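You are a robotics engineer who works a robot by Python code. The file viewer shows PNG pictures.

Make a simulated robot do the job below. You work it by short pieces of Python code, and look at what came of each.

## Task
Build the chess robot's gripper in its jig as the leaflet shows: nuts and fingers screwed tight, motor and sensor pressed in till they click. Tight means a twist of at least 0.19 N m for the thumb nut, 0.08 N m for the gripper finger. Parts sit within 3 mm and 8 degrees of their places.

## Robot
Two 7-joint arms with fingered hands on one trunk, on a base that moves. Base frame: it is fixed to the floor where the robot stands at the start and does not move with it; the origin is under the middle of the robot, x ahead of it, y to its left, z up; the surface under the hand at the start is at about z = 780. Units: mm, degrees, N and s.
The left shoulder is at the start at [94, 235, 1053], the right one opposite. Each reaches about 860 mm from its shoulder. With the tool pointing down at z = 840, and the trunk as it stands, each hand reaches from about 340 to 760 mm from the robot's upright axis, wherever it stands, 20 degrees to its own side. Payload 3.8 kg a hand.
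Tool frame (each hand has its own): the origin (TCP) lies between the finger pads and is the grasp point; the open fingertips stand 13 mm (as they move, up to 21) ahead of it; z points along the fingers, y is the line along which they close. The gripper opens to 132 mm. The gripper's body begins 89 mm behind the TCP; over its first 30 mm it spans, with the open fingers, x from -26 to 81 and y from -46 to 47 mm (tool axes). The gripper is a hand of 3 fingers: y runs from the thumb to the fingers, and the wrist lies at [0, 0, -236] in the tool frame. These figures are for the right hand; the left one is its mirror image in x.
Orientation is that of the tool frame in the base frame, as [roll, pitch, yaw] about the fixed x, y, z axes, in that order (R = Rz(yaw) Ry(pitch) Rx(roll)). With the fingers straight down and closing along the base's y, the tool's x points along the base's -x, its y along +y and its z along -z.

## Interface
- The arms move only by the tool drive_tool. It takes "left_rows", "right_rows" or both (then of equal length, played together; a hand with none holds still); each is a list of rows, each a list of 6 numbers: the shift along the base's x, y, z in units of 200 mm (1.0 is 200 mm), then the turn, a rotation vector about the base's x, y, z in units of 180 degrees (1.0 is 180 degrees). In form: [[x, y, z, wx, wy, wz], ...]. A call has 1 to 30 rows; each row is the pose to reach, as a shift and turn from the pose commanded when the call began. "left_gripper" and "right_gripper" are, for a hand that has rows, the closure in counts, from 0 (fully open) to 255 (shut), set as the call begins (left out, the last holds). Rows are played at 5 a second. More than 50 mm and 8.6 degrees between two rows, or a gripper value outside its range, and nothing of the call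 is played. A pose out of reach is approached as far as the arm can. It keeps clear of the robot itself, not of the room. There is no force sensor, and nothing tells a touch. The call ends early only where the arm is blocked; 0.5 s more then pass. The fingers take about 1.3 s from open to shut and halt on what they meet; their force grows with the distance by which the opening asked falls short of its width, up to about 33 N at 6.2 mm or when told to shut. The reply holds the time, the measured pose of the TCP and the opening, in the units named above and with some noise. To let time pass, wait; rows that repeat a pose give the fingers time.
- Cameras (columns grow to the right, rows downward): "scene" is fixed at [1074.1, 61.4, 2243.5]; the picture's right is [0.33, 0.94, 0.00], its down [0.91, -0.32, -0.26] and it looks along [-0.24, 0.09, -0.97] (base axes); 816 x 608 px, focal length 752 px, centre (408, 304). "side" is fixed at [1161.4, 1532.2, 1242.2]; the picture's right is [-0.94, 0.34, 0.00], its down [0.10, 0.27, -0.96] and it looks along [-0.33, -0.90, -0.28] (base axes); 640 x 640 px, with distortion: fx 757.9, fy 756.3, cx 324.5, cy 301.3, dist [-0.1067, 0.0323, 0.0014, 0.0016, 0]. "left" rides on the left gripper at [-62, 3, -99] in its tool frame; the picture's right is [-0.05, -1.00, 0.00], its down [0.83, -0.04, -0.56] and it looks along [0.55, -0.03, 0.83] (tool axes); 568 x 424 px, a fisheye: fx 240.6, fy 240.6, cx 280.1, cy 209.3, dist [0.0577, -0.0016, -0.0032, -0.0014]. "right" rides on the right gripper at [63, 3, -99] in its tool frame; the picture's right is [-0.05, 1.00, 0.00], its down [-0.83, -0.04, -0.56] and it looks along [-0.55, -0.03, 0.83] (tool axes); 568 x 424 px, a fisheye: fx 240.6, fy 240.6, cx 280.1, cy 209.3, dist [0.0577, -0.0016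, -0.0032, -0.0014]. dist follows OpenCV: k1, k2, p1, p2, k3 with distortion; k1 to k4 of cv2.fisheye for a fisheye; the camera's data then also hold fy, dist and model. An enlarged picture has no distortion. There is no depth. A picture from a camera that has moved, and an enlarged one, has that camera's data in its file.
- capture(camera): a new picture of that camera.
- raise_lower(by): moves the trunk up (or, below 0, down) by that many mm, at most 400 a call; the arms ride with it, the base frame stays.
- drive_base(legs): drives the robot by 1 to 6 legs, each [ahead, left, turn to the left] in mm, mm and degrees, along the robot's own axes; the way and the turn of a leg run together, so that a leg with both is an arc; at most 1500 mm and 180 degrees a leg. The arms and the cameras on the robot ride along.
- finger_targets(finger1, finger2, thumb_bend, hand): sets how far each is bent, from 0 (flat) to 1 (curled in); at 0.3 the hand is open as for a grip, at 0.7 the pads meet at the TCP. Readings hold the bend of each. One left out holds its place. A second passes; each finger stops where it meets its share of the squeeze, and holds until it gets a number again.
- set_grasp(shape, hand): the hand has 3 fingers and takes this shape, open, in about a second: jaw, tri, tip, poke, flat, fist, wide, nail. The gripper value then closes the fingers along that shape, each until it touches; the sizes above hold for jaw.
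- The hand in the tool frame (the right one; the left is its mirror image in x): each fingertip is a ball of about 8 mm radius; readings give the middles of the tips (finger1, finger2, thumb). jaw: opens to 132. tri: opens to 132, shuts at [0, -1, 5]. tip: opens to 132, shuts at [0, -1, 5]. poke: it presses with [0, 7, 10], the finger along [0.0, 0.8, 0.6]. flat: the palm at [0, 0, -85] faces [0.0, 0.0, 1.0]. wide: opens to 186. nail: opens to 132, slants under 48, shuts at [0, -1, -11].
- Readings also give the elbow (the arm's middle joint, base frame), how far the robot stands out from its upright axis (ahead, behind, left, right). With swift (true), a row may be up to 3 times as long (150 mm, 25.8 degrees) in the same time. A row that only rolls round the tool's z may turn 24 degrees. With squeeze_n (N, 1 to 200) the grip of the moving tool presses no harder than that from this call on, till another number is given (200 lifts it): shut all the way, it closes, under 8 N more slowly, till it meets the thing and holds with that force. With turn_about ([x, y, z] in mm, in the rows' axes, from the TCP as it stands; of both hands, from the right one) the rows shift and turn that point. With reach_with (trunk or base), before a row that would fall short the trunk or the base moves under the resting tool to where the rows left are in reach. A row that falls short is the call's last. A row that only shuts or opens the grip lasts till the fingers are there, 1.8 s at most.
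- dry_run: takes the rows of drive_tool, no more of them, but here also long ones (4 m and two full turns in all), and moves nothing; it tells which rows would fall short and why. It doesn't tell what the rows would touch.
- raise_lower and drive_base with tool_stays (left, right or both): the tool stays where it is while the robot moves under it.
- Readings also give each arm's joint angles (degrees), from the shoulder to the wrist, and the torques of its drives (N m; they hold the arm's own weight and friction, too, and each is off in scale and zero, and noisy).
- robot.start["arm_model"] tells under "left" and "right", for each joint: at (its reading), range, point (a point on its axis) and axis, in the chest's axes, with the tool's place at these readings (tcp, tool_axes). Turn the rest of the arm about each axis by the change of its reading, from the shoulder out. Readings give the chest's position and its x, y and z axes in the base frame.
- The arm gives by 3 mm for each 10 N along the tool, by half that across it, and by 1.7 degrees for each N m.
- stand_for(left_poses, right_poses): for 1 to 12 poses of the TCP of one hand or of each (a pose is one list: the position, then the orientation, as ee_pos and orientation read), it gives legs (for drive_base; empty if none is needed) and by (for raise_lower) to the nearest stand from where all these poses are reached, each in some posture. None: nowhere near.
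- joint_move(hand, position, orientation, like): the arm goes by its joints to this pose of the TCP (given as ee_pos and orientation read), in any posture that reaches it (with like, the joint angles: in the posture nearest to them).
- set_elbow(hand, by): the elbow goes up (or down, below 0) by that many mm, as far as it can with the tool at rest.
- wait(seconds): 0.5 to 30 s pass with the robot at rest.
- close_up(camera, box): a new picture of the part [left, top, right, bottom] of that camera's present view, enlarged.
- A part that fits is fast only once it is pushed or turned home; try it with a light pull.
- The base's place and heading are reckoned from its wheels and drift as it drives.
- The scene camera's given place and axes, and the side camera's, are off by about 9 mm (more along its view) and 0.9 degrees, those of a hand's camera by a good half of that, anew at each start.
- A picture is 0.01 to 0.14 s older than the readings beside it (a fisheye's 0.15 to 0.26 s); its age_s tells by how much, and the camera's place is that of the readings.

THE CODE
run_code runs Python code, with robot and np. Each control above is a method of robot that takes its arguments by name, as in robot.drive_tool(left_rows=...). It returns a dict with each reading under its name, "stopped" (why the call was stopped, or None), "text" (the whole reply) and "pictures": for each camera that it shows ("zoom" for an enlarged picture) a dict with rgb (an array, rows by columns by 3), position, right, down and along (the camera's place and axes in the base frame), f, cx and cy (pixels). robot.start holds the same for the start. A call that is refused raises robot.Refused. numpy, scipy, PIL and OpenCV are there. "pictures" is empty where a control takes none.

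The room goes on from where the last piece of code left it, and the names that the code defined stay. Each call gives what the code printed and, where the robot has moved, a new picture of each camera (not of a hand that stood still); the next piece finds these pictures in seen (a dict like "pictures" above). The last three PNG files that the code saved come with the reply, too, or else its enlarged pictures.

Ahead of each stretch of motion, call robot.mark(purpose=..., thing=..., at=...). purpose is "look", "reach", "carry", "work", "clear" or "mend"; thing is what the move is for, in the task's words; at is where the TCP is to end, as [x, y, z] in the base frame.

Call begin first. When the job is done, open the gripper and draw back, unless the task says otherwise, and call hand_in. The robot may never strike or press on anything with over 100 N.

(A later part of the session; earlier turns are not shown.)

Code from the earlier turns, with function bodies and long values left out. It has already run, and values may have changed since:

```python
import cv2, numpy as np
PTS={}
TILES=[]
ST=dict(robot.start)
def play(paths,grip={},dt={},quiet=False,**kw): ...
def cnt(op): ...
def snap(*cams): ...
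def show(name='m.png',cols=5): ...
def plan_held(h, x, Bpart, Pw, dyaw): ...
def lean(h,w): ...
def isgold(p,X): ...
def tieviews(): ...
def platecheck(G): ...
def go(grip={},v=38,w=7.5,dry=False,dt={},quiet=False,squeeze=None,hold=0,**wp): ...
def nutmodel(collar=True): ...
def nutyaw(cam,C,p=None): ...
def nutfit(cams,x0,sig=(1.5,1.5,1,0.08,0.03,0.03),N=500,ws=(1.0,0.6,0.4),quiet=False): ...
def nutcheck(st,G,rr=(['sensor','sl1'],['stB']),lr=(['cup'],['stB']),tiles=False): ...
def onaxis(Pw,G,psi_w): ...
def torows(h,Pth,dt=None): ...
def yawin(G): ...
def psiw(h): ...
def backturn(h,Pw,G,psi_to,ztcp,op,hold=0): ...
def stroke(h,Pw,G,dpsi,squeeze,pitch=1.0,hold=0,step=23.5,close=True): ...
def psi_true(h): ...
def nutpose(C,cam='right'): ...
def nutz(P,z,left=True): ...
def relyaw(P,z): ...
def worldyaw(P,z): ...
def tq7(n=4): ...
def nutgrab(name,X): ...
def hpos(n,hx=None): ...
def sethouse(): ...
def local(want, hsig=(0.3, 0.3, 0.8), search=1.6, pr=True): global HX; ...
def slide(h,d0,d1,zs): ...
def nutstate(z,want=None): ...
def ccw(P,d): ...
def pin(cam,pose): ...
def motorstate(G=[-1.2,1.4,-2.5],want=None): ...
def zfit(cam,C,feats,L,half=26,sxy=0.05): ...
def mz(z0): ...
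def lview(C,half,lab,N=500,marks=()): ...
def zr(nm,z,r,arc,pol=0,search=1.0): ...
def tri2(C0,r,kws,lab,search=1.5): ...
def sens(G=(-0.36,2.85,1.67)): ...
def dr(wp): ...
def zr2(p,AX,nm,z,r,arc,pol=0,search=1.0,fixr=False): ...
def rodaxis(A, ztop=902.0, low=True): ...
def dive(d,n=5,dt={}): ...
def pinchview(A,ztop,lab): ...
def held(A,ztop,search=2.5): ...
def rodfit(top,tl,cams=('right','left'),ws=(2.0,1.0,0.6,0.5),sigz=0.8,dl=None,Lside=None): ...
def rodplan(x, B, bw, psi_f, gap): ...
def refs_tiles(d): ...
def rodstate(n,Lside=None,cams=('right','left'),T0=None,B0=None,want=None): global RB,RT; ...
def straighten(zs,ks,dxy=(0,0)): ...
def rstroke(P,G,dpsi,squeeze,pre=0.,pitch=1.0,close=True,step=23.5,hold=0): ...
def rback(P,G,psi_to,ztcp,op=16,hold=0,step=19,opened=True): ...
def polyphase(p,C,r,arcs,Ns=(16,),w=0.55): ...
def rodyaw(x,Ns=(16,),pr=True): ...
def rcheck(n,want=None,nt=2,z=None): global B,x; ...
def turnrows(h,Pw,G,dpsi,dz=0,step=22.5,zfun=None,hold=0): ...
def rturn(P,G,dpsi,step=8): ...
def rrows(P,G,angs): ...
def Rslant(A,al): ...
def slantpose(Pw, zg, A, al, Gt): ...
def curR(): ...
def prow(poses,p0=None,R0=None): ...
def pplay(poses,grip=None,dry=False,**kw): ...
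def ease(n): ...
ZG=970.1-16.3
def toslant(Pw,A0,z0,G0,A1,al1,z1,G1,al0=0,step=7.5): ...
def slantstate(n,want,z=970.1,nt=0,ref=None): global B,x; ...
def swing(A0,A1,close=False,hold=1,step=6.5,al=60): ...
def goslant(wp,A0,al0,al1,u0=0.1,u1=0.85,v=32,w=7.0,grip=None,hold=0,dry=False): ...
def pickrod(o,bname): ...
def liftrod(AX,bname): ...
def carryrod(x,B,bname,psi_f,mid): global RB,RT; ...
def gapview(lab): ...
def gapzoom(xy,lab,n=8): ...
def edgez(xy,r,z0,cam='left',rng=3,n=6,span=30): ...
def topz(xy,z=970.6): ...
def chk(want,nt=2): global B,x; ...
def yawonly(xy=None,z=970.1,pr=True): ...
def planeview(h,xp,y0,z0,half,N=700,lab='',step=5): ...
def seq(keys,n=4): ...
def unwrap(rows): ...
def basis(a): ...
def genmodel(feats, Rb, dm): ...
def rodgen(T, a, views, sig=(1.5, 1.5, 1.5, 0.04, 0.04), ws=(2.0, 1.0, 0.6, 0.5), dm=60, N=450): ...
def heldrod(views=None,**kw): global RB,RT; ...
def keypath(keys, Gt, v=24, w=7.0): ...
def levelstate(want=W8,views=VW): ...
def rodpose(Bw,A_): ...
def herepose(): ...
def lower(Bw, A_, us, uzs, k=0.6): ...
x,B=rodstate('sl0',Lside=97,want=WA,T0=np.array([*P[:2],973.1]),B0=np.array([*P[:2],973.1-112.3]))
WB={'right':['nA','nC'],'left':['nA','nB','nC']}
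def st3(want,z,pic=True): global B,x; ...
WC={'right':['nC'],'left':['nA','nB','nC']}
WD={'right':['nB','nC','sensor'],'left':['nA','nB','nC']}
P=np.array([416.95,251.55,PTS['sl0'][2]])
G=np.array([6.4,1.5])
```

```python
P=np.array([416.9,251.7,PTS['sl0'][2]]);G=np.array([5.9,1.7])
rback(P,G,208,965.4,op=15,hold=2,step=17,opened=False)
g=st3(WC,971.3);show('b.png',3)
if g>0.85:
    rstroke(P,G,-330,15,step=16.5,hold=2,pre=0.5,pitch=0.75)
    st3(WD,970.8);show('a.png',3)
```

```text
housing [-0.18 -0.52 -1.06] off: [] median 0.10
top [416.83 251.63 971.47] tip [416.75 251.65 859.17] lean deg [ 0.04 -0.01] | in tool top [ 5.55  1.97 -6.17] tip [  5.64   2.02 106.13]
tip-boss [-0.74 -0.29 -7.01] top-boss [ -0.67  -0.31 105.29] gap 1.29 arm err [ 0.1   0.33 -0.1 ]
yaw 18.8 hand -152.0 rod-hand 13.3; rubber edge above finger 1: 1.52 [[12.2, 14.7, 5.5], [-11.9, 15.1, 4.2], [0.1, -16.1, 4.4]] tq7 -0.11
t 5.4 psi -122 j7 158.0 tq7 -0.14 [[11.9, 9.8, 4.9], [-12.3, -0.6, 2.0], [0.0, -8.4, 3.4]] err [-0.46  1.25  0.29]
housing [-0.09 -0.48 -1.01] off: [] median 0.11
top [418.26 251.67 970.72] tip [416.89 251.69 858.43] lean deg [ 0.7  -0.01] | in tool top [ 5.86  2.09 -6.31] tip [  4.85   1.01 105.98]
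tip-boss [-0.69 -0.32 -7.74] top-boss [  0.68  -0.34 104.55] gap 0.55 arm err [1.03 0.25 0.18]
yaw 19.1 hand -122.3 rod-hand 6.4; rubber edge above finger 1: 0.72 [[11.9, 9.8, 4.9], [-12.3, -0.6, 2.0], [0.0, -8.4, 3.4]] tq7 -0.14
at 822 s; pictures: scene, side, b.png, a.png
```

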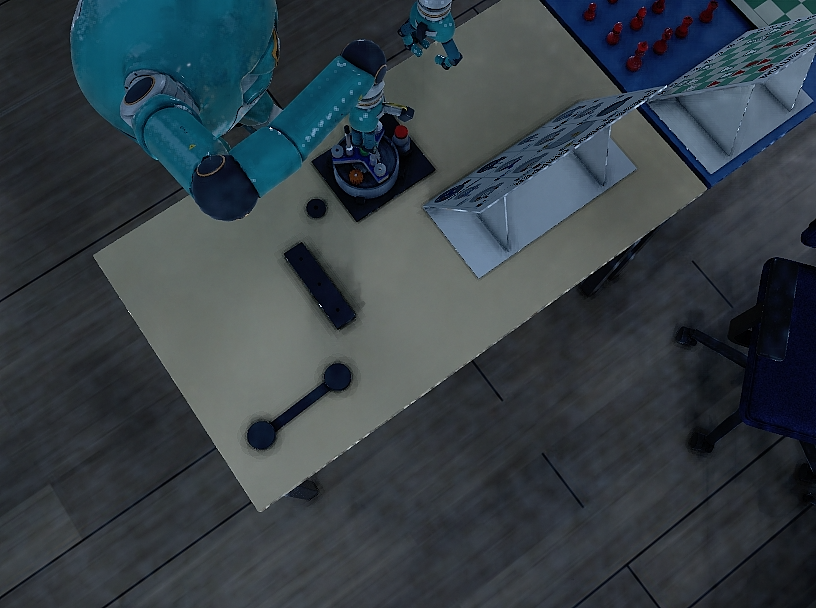

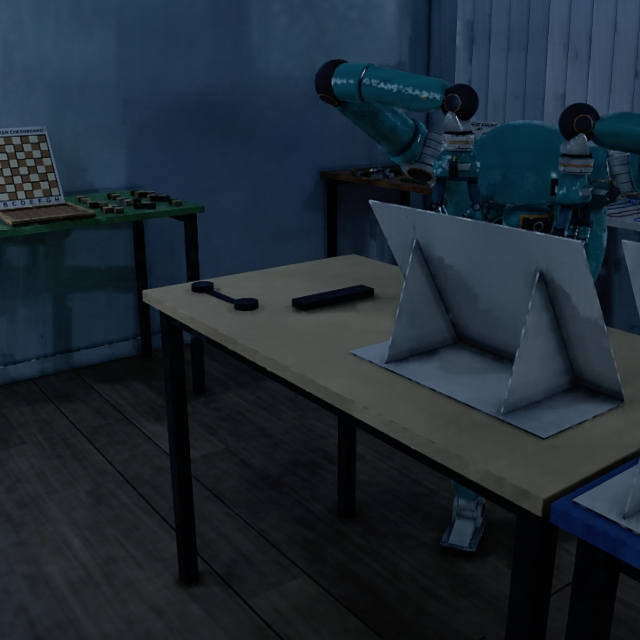

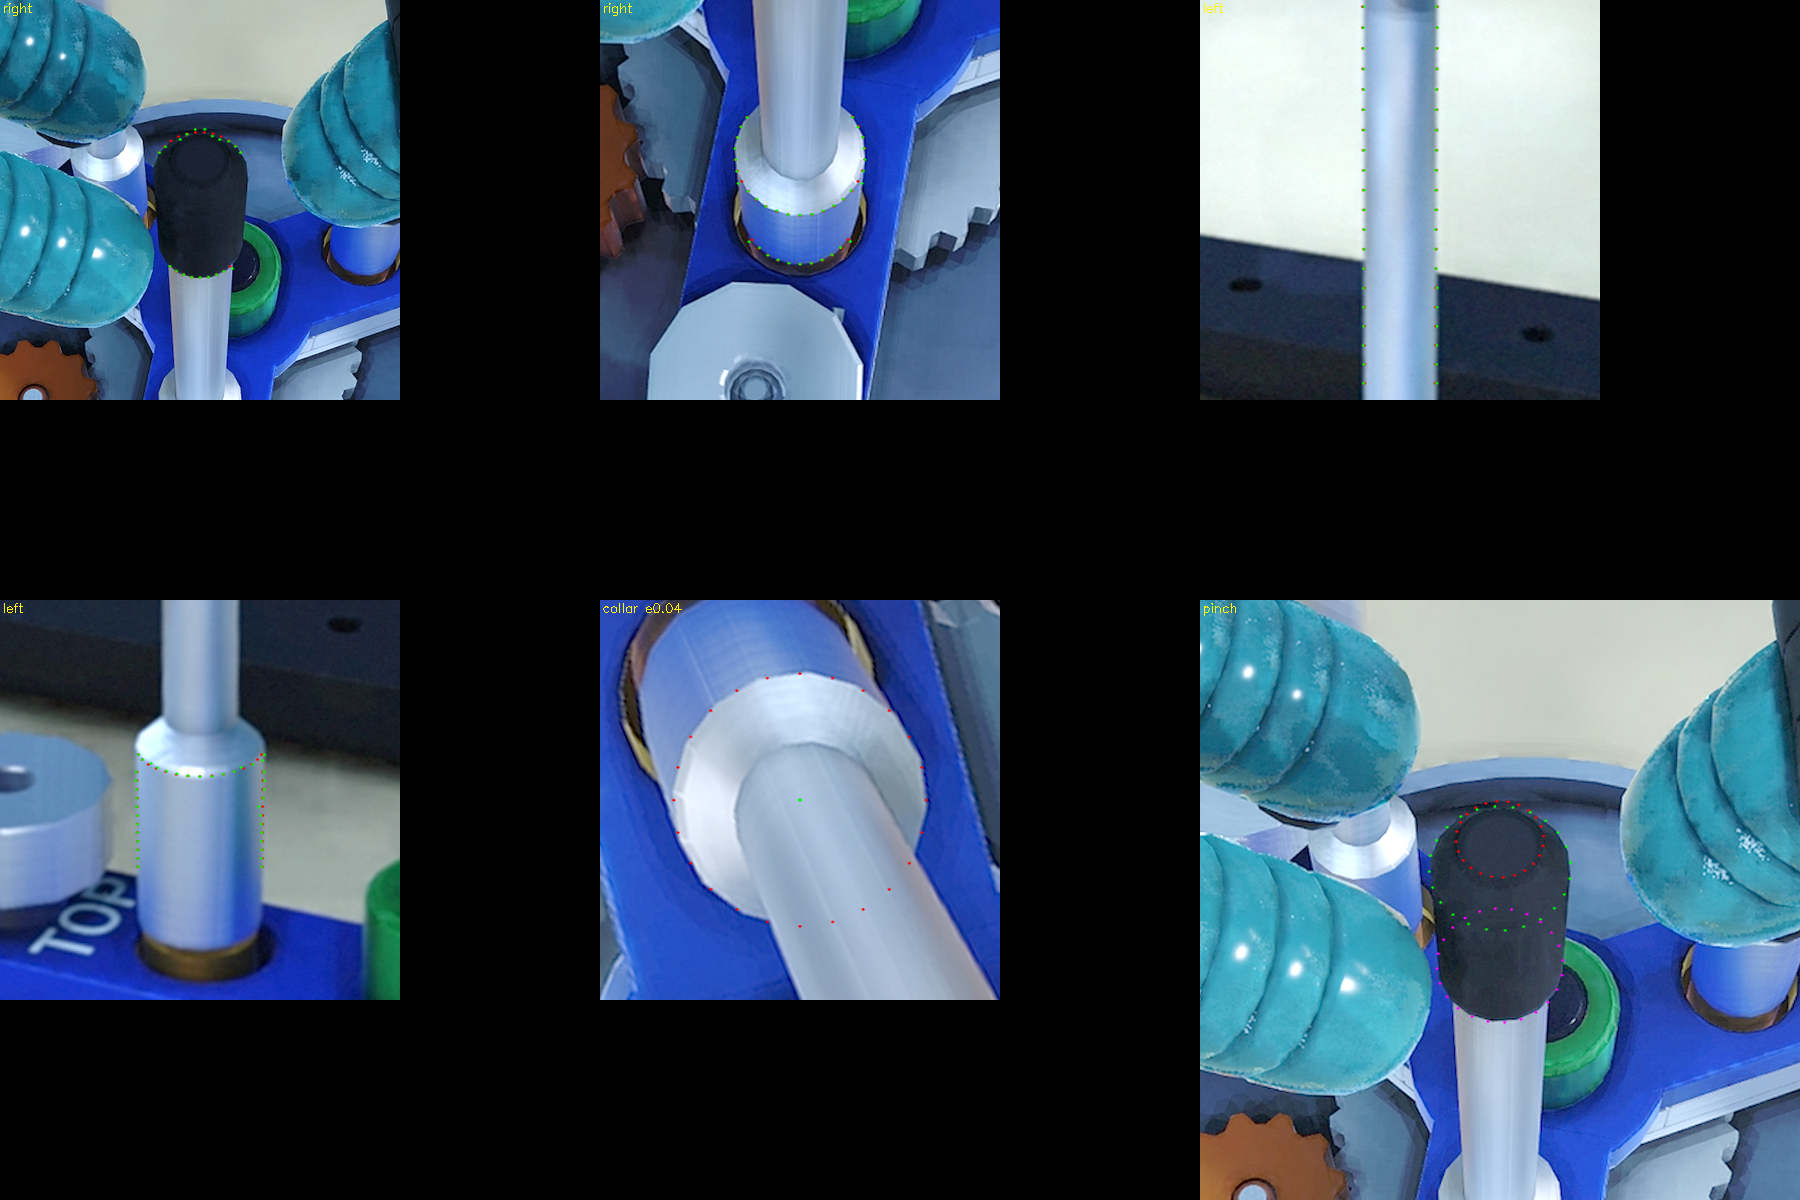

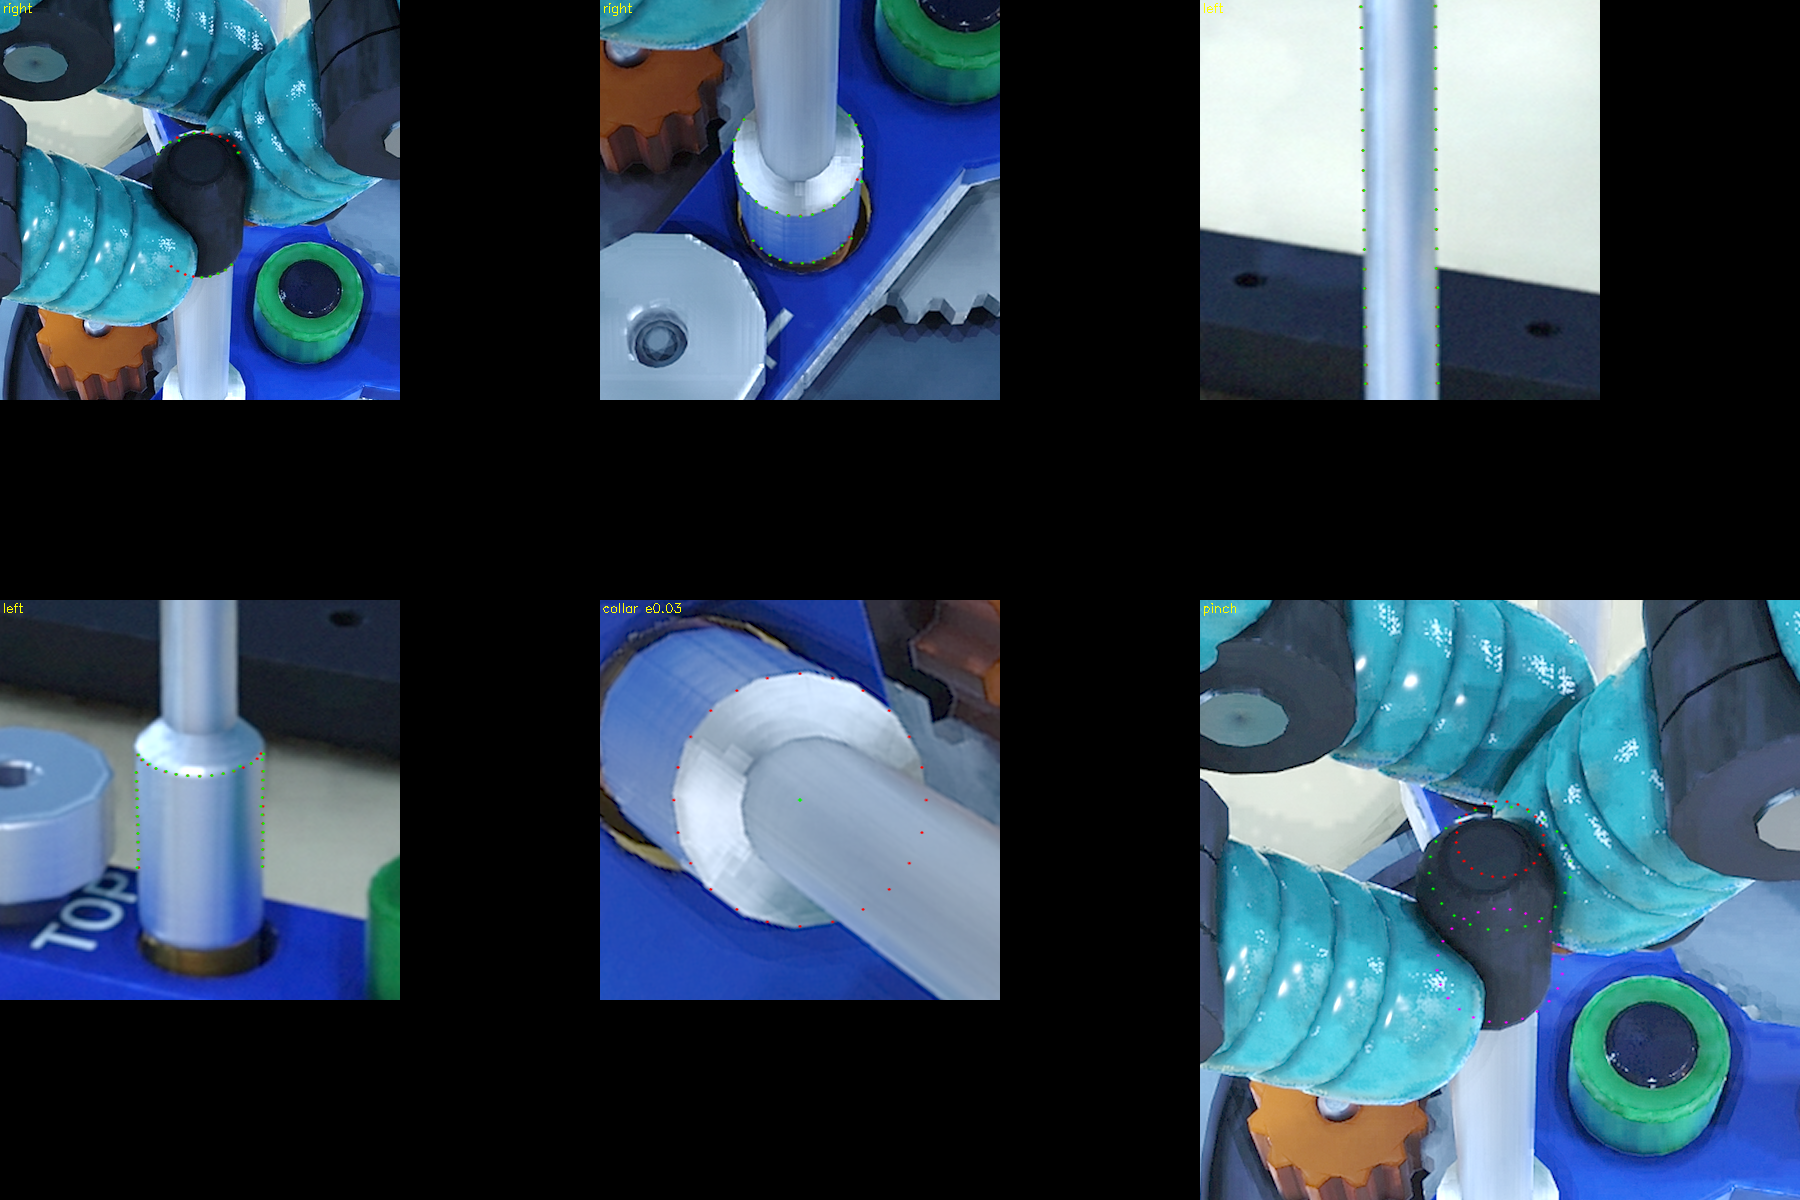

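```python
rback(P,G,208,964.7,op=15,hold=2,step=17,opened=False)
g=st3(WC,970.7);show('b.png',3)
ang=int(np.clip((min(g,x[2]-104-P[2]+0.1))/0.7*360-70,120,300));print('turn',ang)
rstroke(P,G,-ang,15,step=16.5,hold=2,pre=0.4,pitch=0.75)
TILES.clear();snap('right','left');refs_tiles({'right':['nA','nB','nC','sensor']});show('c.png',7)
st3({'left':['nA','nB','nC']},970.3);show('a.png',3)
```

```text
housing [-0.17 -0.47 -0.96] off: [] median 0.10
top [416.85 251.74 970.61] tip [416.73 251.81 858.31] lean deg [ 0.06 -0.03] | in tool top [ 6.    1.26 -5.76] tip [  5.85   1.13 106.54]
tip-boss [-0.76 -0.23 -7.86] top-boss [ -0.64  -0.3  104.44] gap 0.44 arm err [ 0.07 -0.42  0.15]
yaw 17.3 hand -151.8 rod-hand 11.6; rubber edge above finger 1: 1.06 [[12.2, 16.1, 5.8], [-11.3, 15.1, 5.9], [-0.4, -16.9, 3.8]] tq7 -0.06
turn 207
t 4.0 psi 1 j7 37.5 tq7 -0.13 [[11.6, 11.4, 5.0], [-12.0, 0.9, 1.4], [0.0, -6.7, 2.7]] err [ 0.03  0.67 -0.07]
housing [-0.24 -0.5  -1.08] off: [] median 0.13
top [416.66 252.81 970.28] tip [416.98 251.96 857.98] lean deg [-0.17  0.43] | in tool top [ 6.1   2.37 -6.86] tip [  5.3    1.35 105.44]
tip-boss [-0.46  0.01 -8.19] top-boss [ -0.78   0.86 104.1 ] gap 0.10 arm err [-0.06  0.45 -0.48]
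yaw 17.0 hand 1.0 rod-hand 16.0; rubber edge above finger 1: -1.87 [[11.6, 11.4, 5.0], [-12.0, 0.9, 1.4], [0.0, -6.7, 2.7]] tq7 -0.13
at 832 s; pictures: scene, right, side, b.png, c.png, a.png
```

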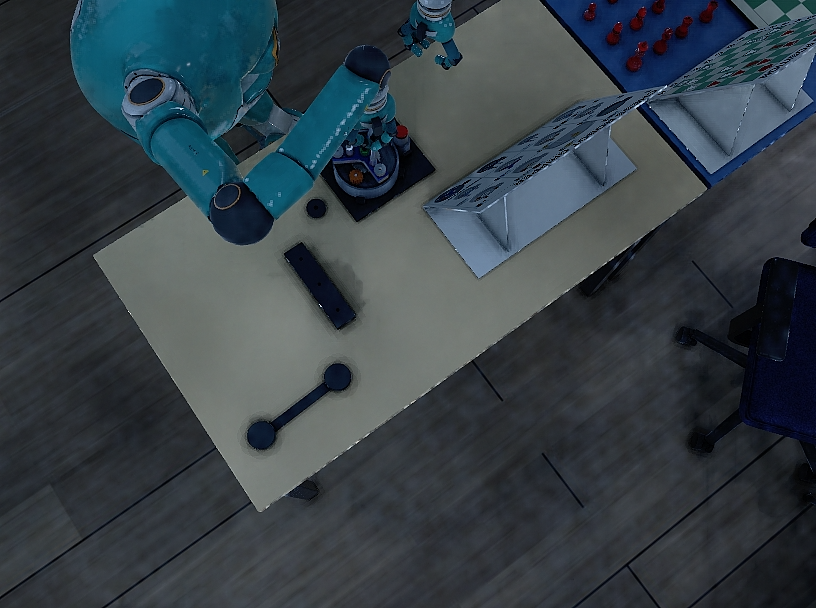

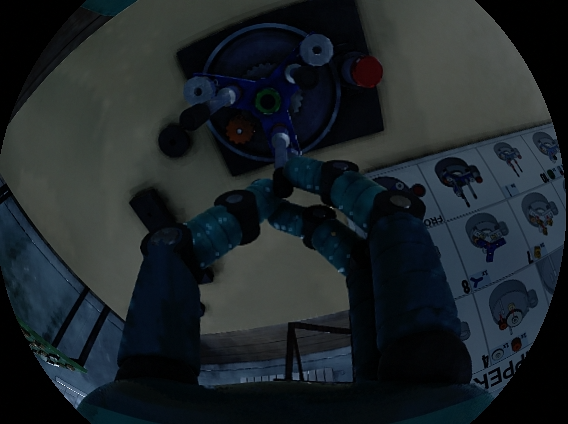

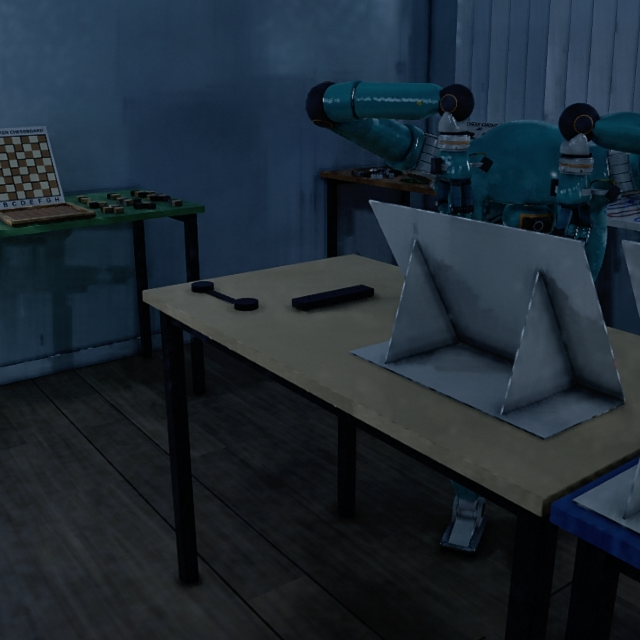

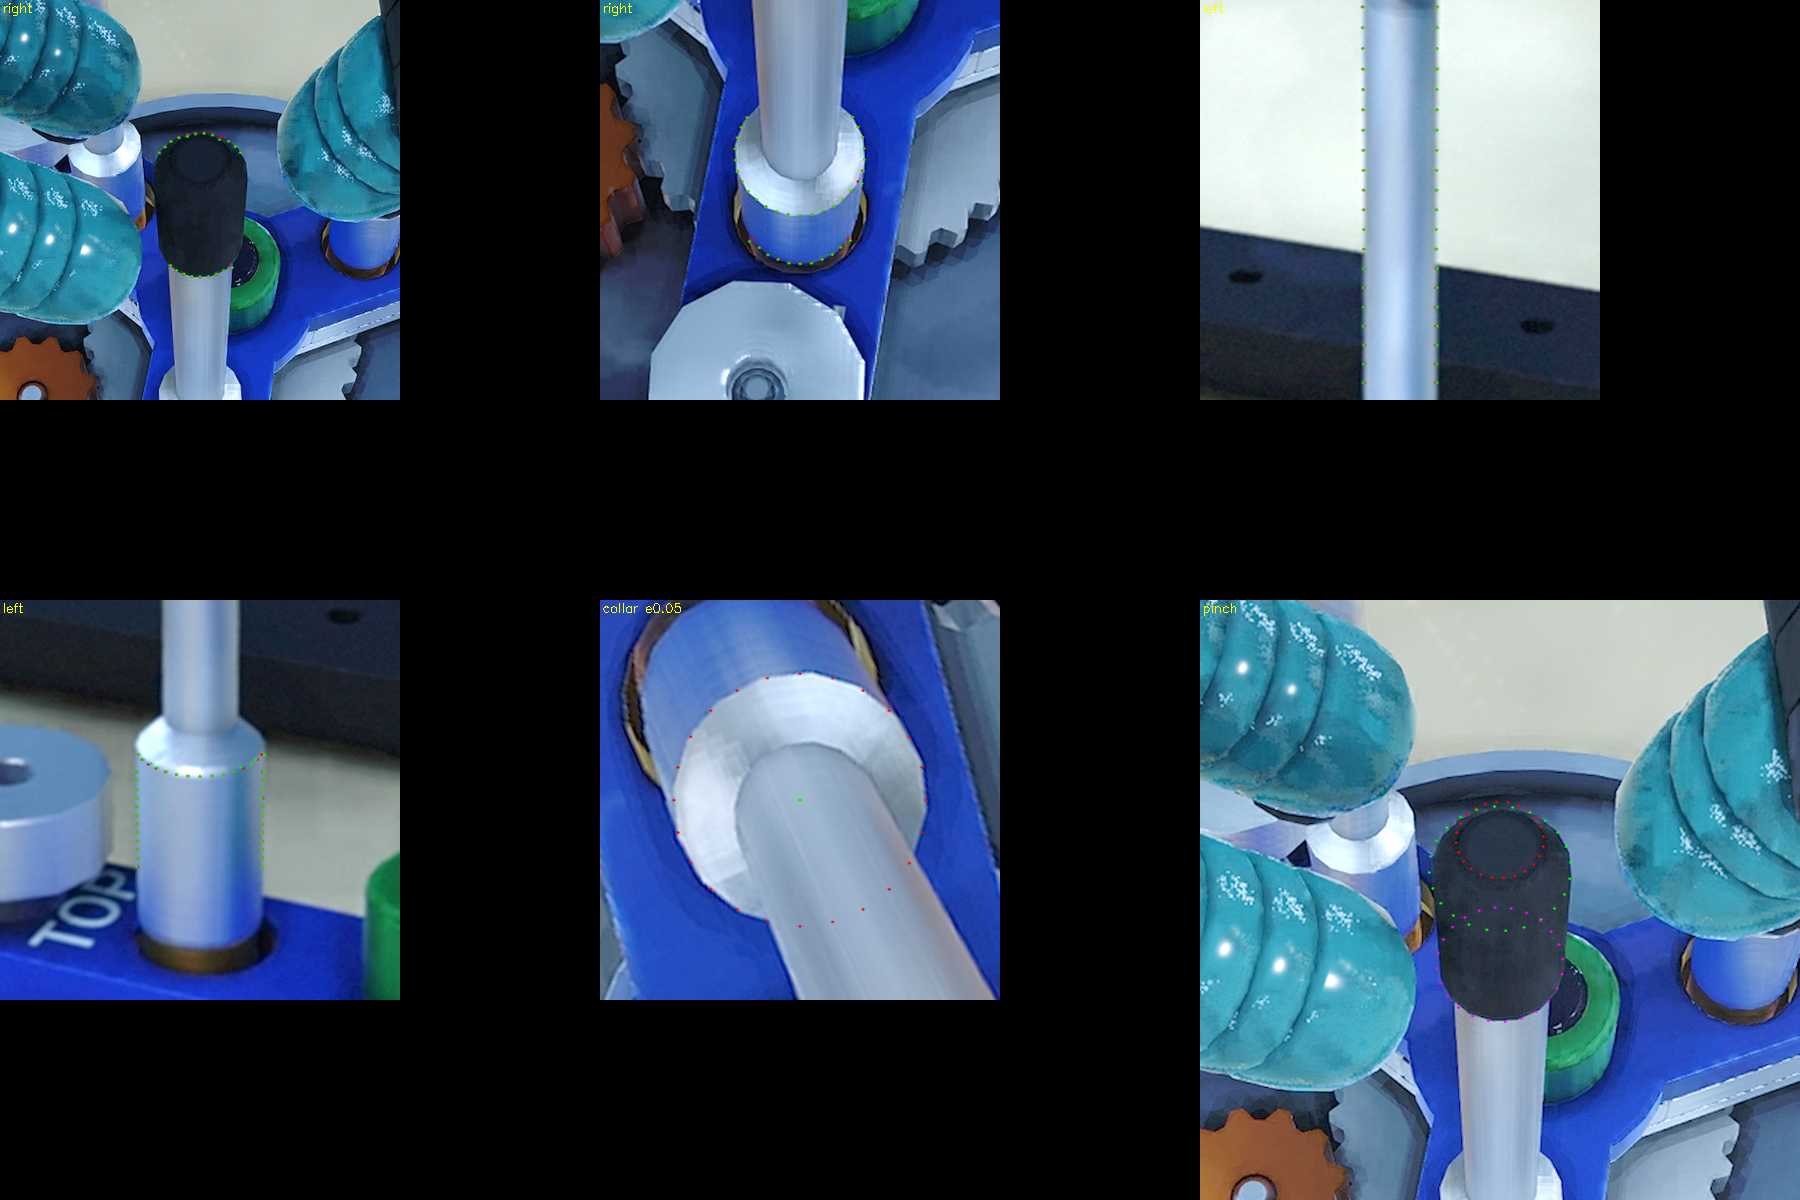

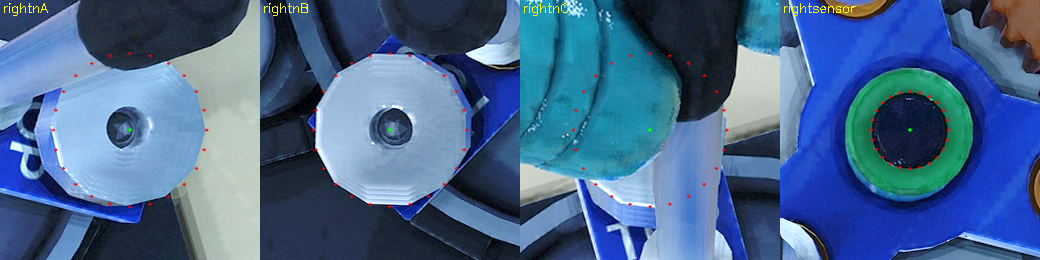

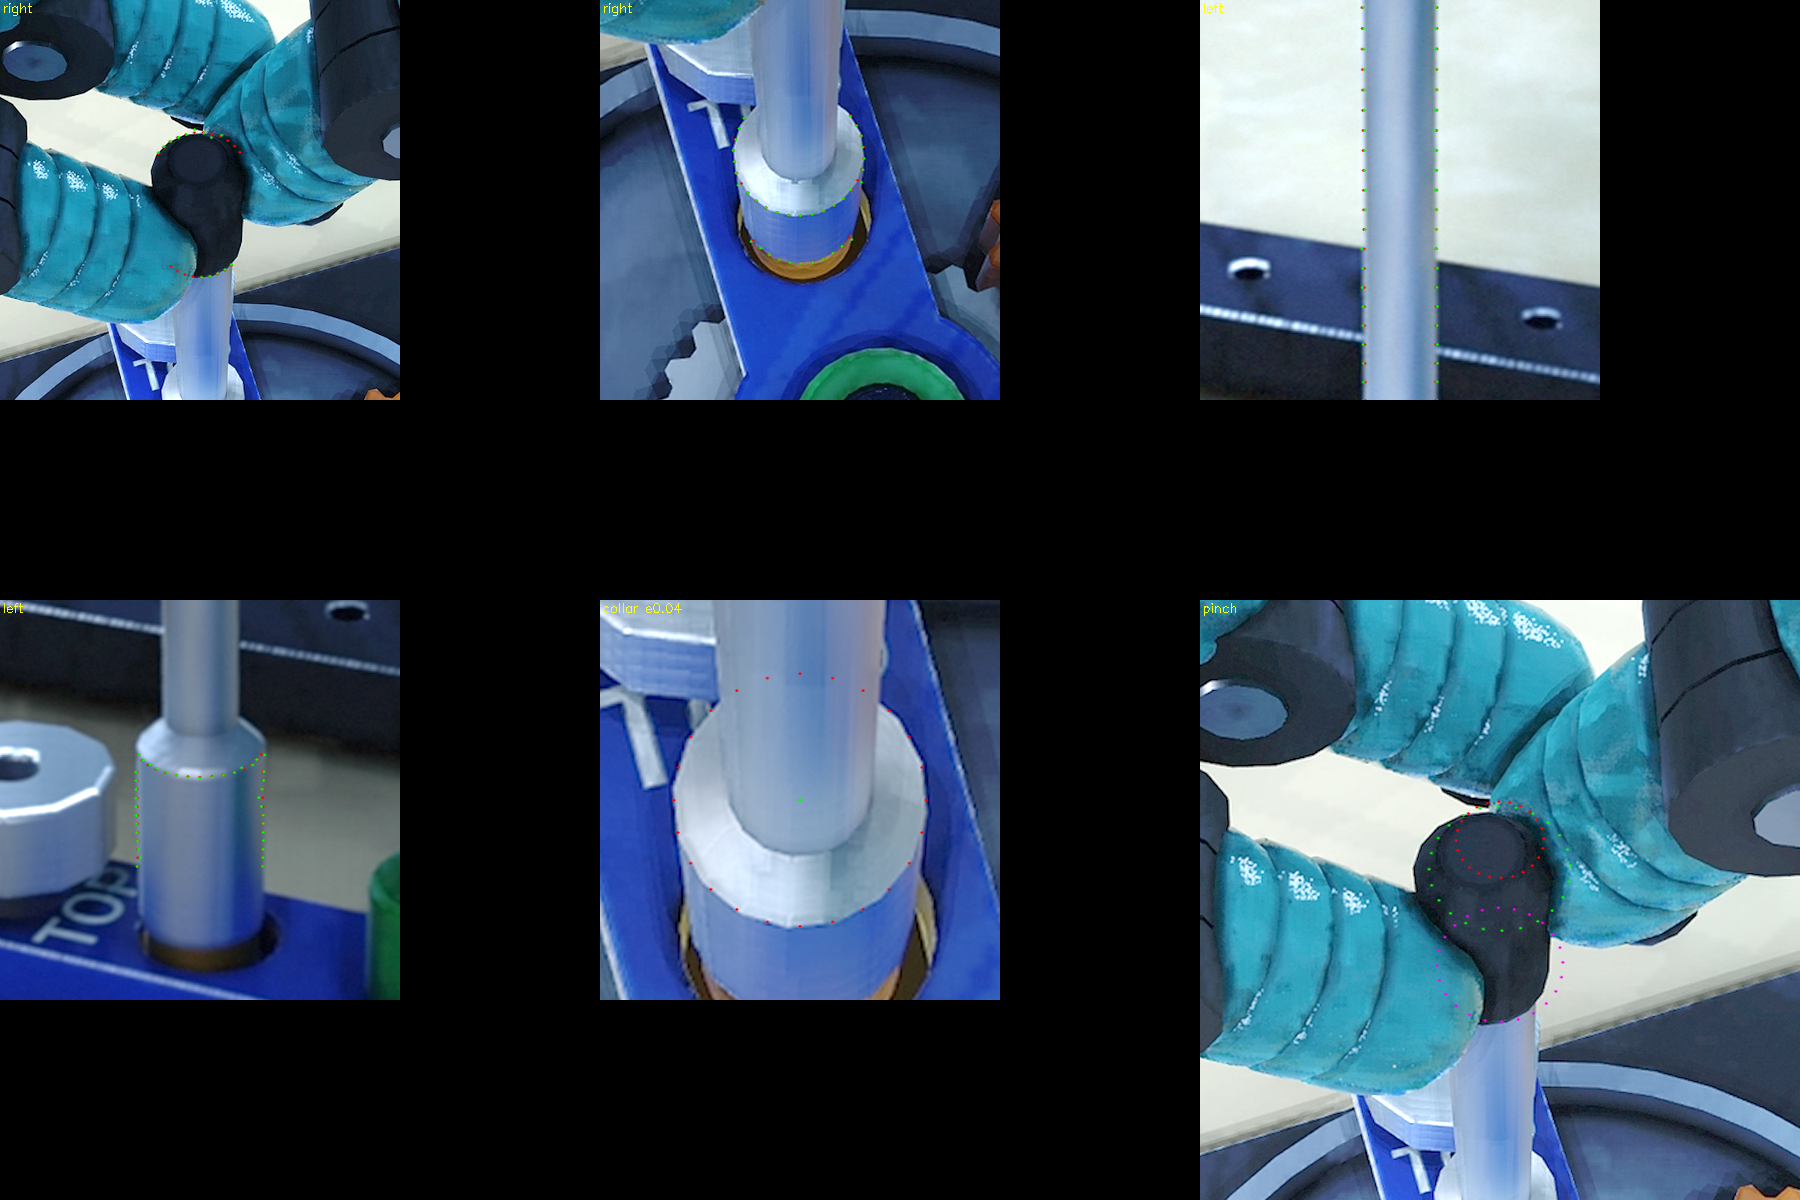

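```python
G=np.array([6.0,2.0]);rh=16.0
for k in range(4):
    play({'right':rrows(P,G,[-7,-19,-27,-29,-29])-[0,0,0.06,0]},quiet=True)
    TILES.clear();y=yawonly(pr=False);r2=(y-psi_true('right'))%22.5;d=(r2-rh+3)%22.5-3;rh=r2
    print('psi %.0f yaw %.1f lag step %.1f tq7 %.2f'%(psiw('right'),y,d,ST['right_joint torques'][6]),ST['right_fingertips'])
    if abs(d)>2.5 or ST['right_joint torques'][6]>-0.04: break
tq7(5);st3({'left':['nA','nB','nC']},970.2);show('a.png',3)
```

```text
psi -28 yaw 7.3 lag step 19.3 tq7 -0.07 [[11.3, 9.5, 4.9], [-12.0, 0.9, 1.4], [0.0, -6.7, 2.7]]
tq7 [-0.07, -0.09, -0.11, -0.04, -0.05] mean -0.072
housing [-0.26 -0.52 -1.04] off: [] median 0.15
top [417.49 252.47 970.53] tip [416.49 252.26 858.23] lean deg [0.51 0.11] | in tool top [ 5.65  2.88 -6.91] tip [  5.79   1.98 105.38]
tip-boss [-0.92  0.31 -7.94] top-boss [  0.08   0.52 104.35] gap 0.35 arm err [-0.15  0.19 -0.23]
yaw 8.0 hand -27.9 rod-hand 13.4; rubber edge above finger 1: -0.92 [[11.3, 9.5, 4.9], [-12.8, -0.2, 1.5], [0.0, -6.7, 2.7]] tq7 -0.05
at 835 s; pictures: scene, right, side, a.png
```

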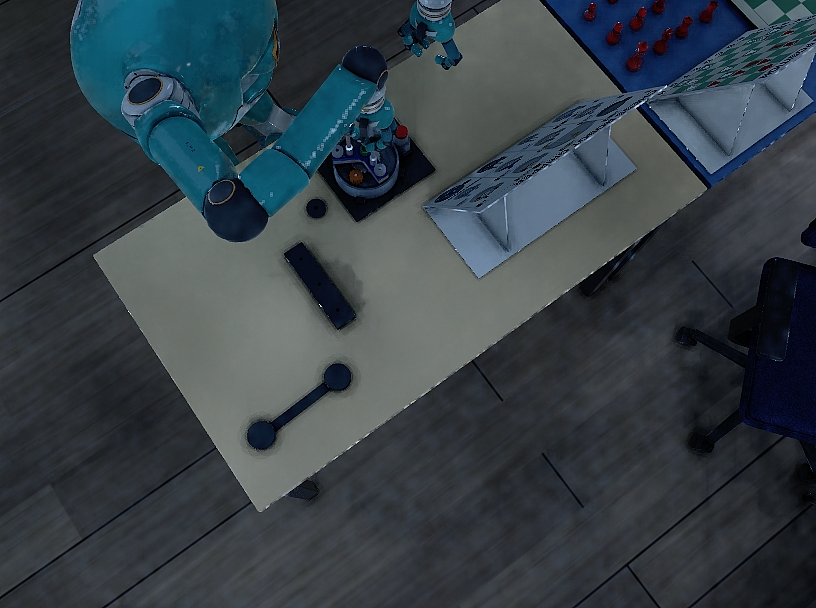

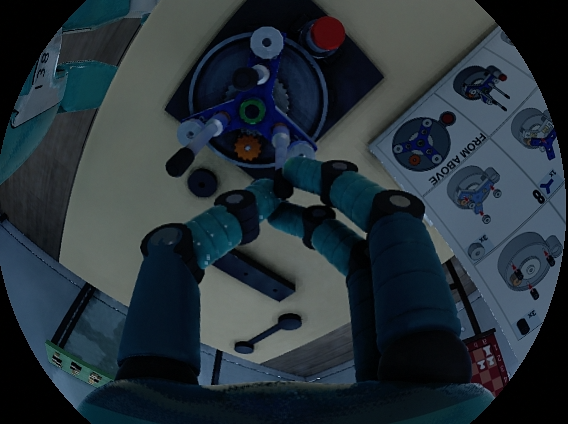

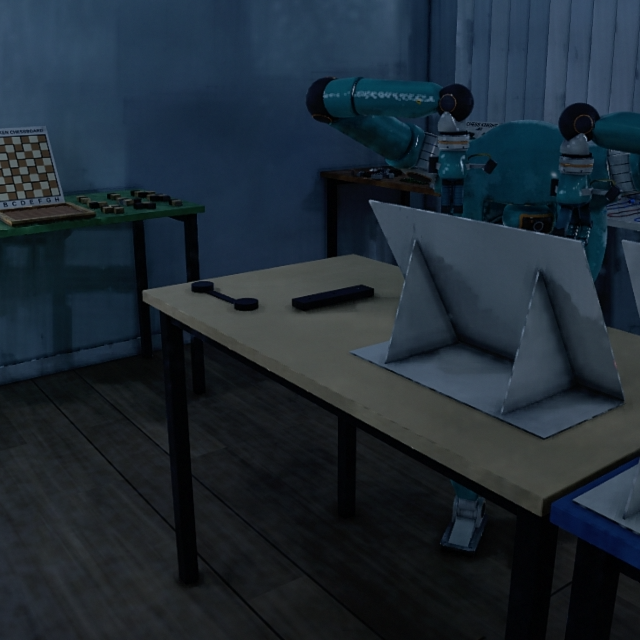

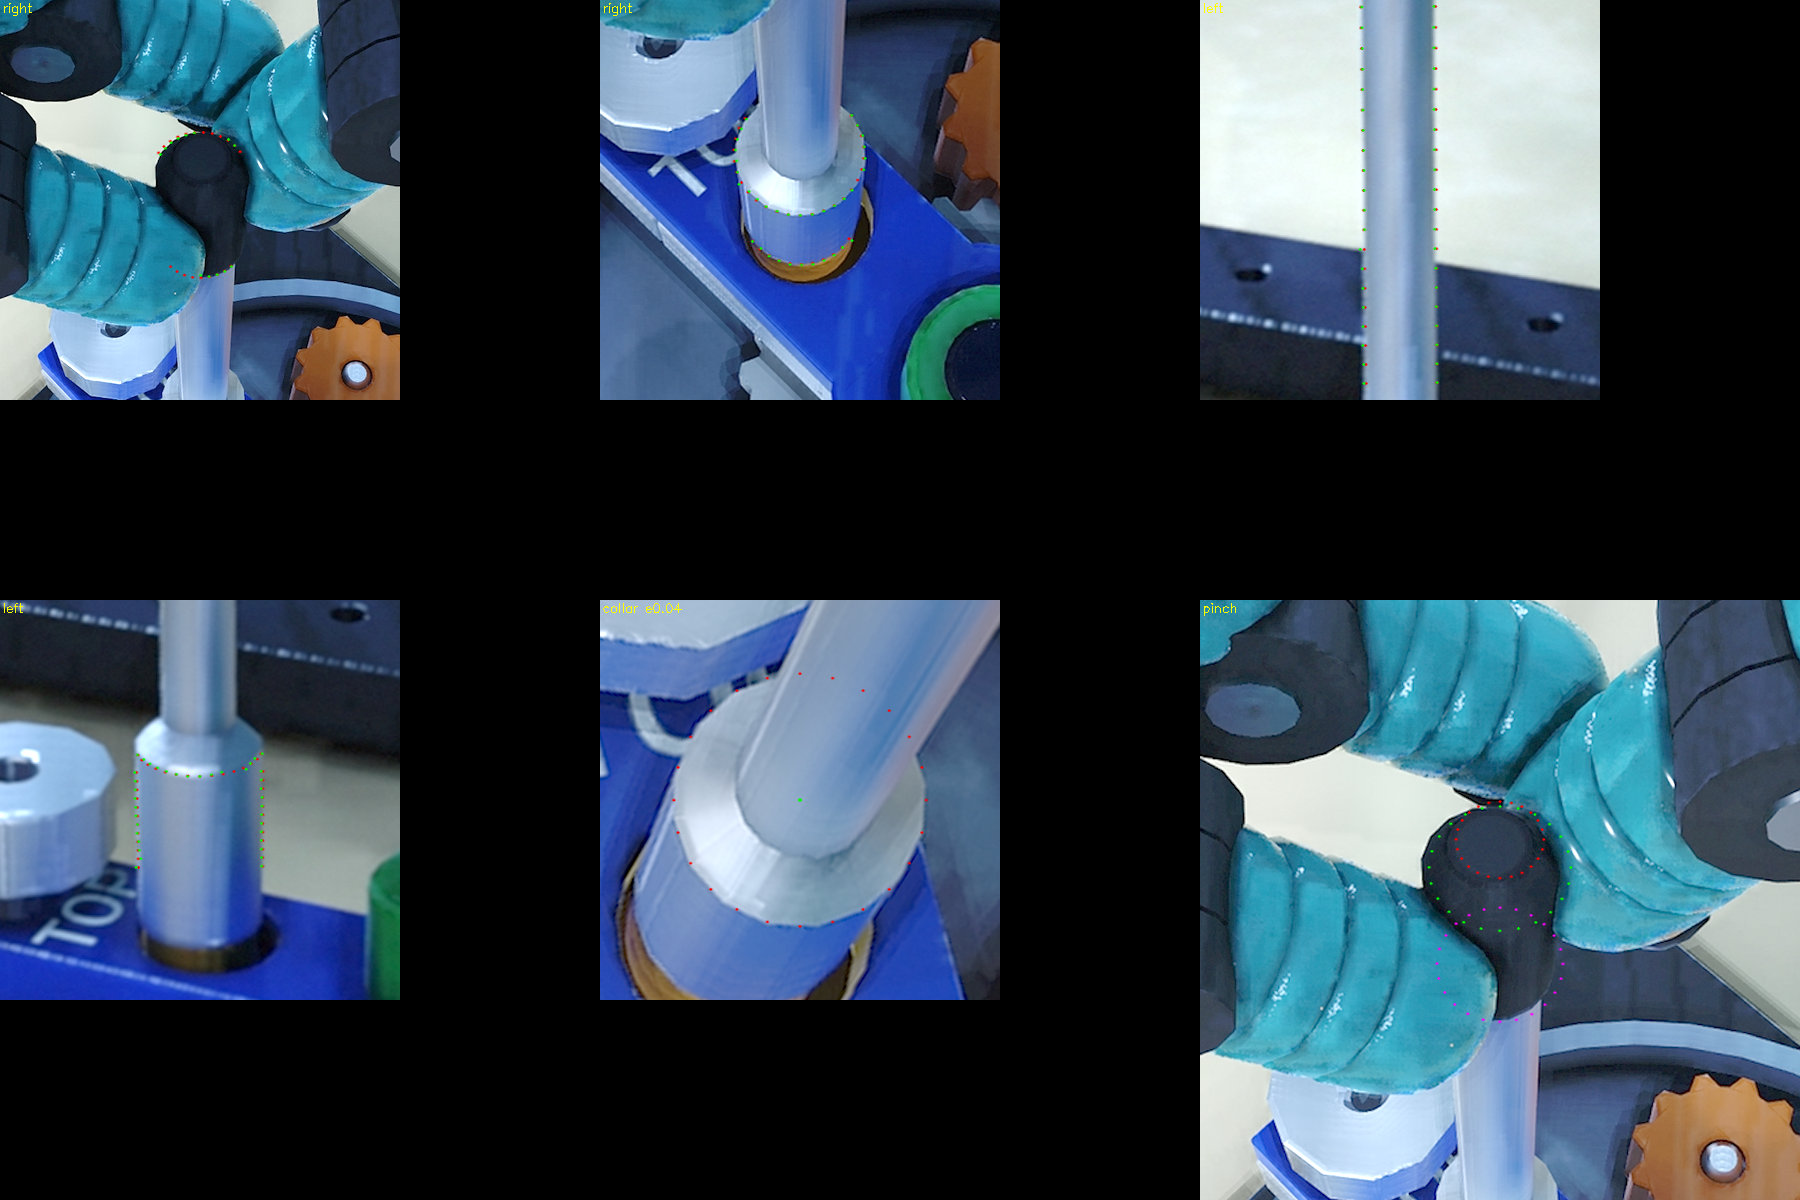

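```python
P=np.array([416.85,251.75,PTS['sl0'][2]]);A=8;GW=np.array([0.3,1.9,4.6])
here=herepose();G0=here[1].inv().apply(np.array([*P[:2],here[0][2]])-here[0]);print(G0,psiw('right'))
a_=toslant(P,psiw('right'),here[0][2],G0,A,60,ZG,GW)
sw=toslant(P,A,ZG,GW,-36,60,ZG,GW,al0=60,step=6.5);t=pplay([here]+a_+sw,dry=True);print(t[:80]);assert 'every' in t
robot.mark(purpose='reach',thing='gripper finger',at=[float(P[0]+3),float(P[1]),956.])
pplay([here]+a_+a_[-1:]*3,grip=cnt(22))
TILES.clear();snap('right','left');refs_tiles({'right':['nA','nB','nC','sensor'],'left':['nA','nB','nC']});show('b.png',7)
y0=slantstate('sl0',{'right':['nC'],'left':['nA','nB','nC']},nt=5);print(yawonly());show('a.png',5)
```

```text
[6.07 2.02 0.  ] -28.000000000000004
every row is in reach
right fingertips at the last pose, as now bent (base frame
q [109.0, 67.8, -73.2, 88.3, 154.7, -91.7, -2.4] tq [14.81, 5.71, 5.89, 0.58, 0.79, -0.01, -0.12] tips [[12.3, 19.6, 4.7], [-12.3, 18.7, 5.2], [-0.5, -20.4, 4.2]] elbow [ 621.54  -18.96 1076.2 ] err [-0.93 -0.41  0.36]
tq7 [-0.12, -0.13, -0.09, -0.14, -0.16] mean -0.128
housing [-0.27 -0.52 -1.06] off: [] median 0.10
top [416.7  251.76 970.31] tip [416.89 251.87 858.01] lean deg [-0.1  -0.06] | in tool top [14.81  2.09 -3.81] tip [-82.65   2.14  51.98]
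grip point in tool [0.66 2.09 4.29] axis in tool [ 0.87 -0.   -0.5 ] top off [-0.15  0.01] gap 0.13 arm err [-0.18 -0.18 -0.27]
yaw collar [(16, 0.051, 8.1, 0.015)] rim [(16, 0.031, 8.9, 0.037)] low [(16, 0.033, 7.4, 0.007)]
collar [416.54 251.71 887.6 ] [(16, 0.053, 8.4, 0.014)]
8.4
at 841 s; pictures: scene, right, side, b.png, a.png
```

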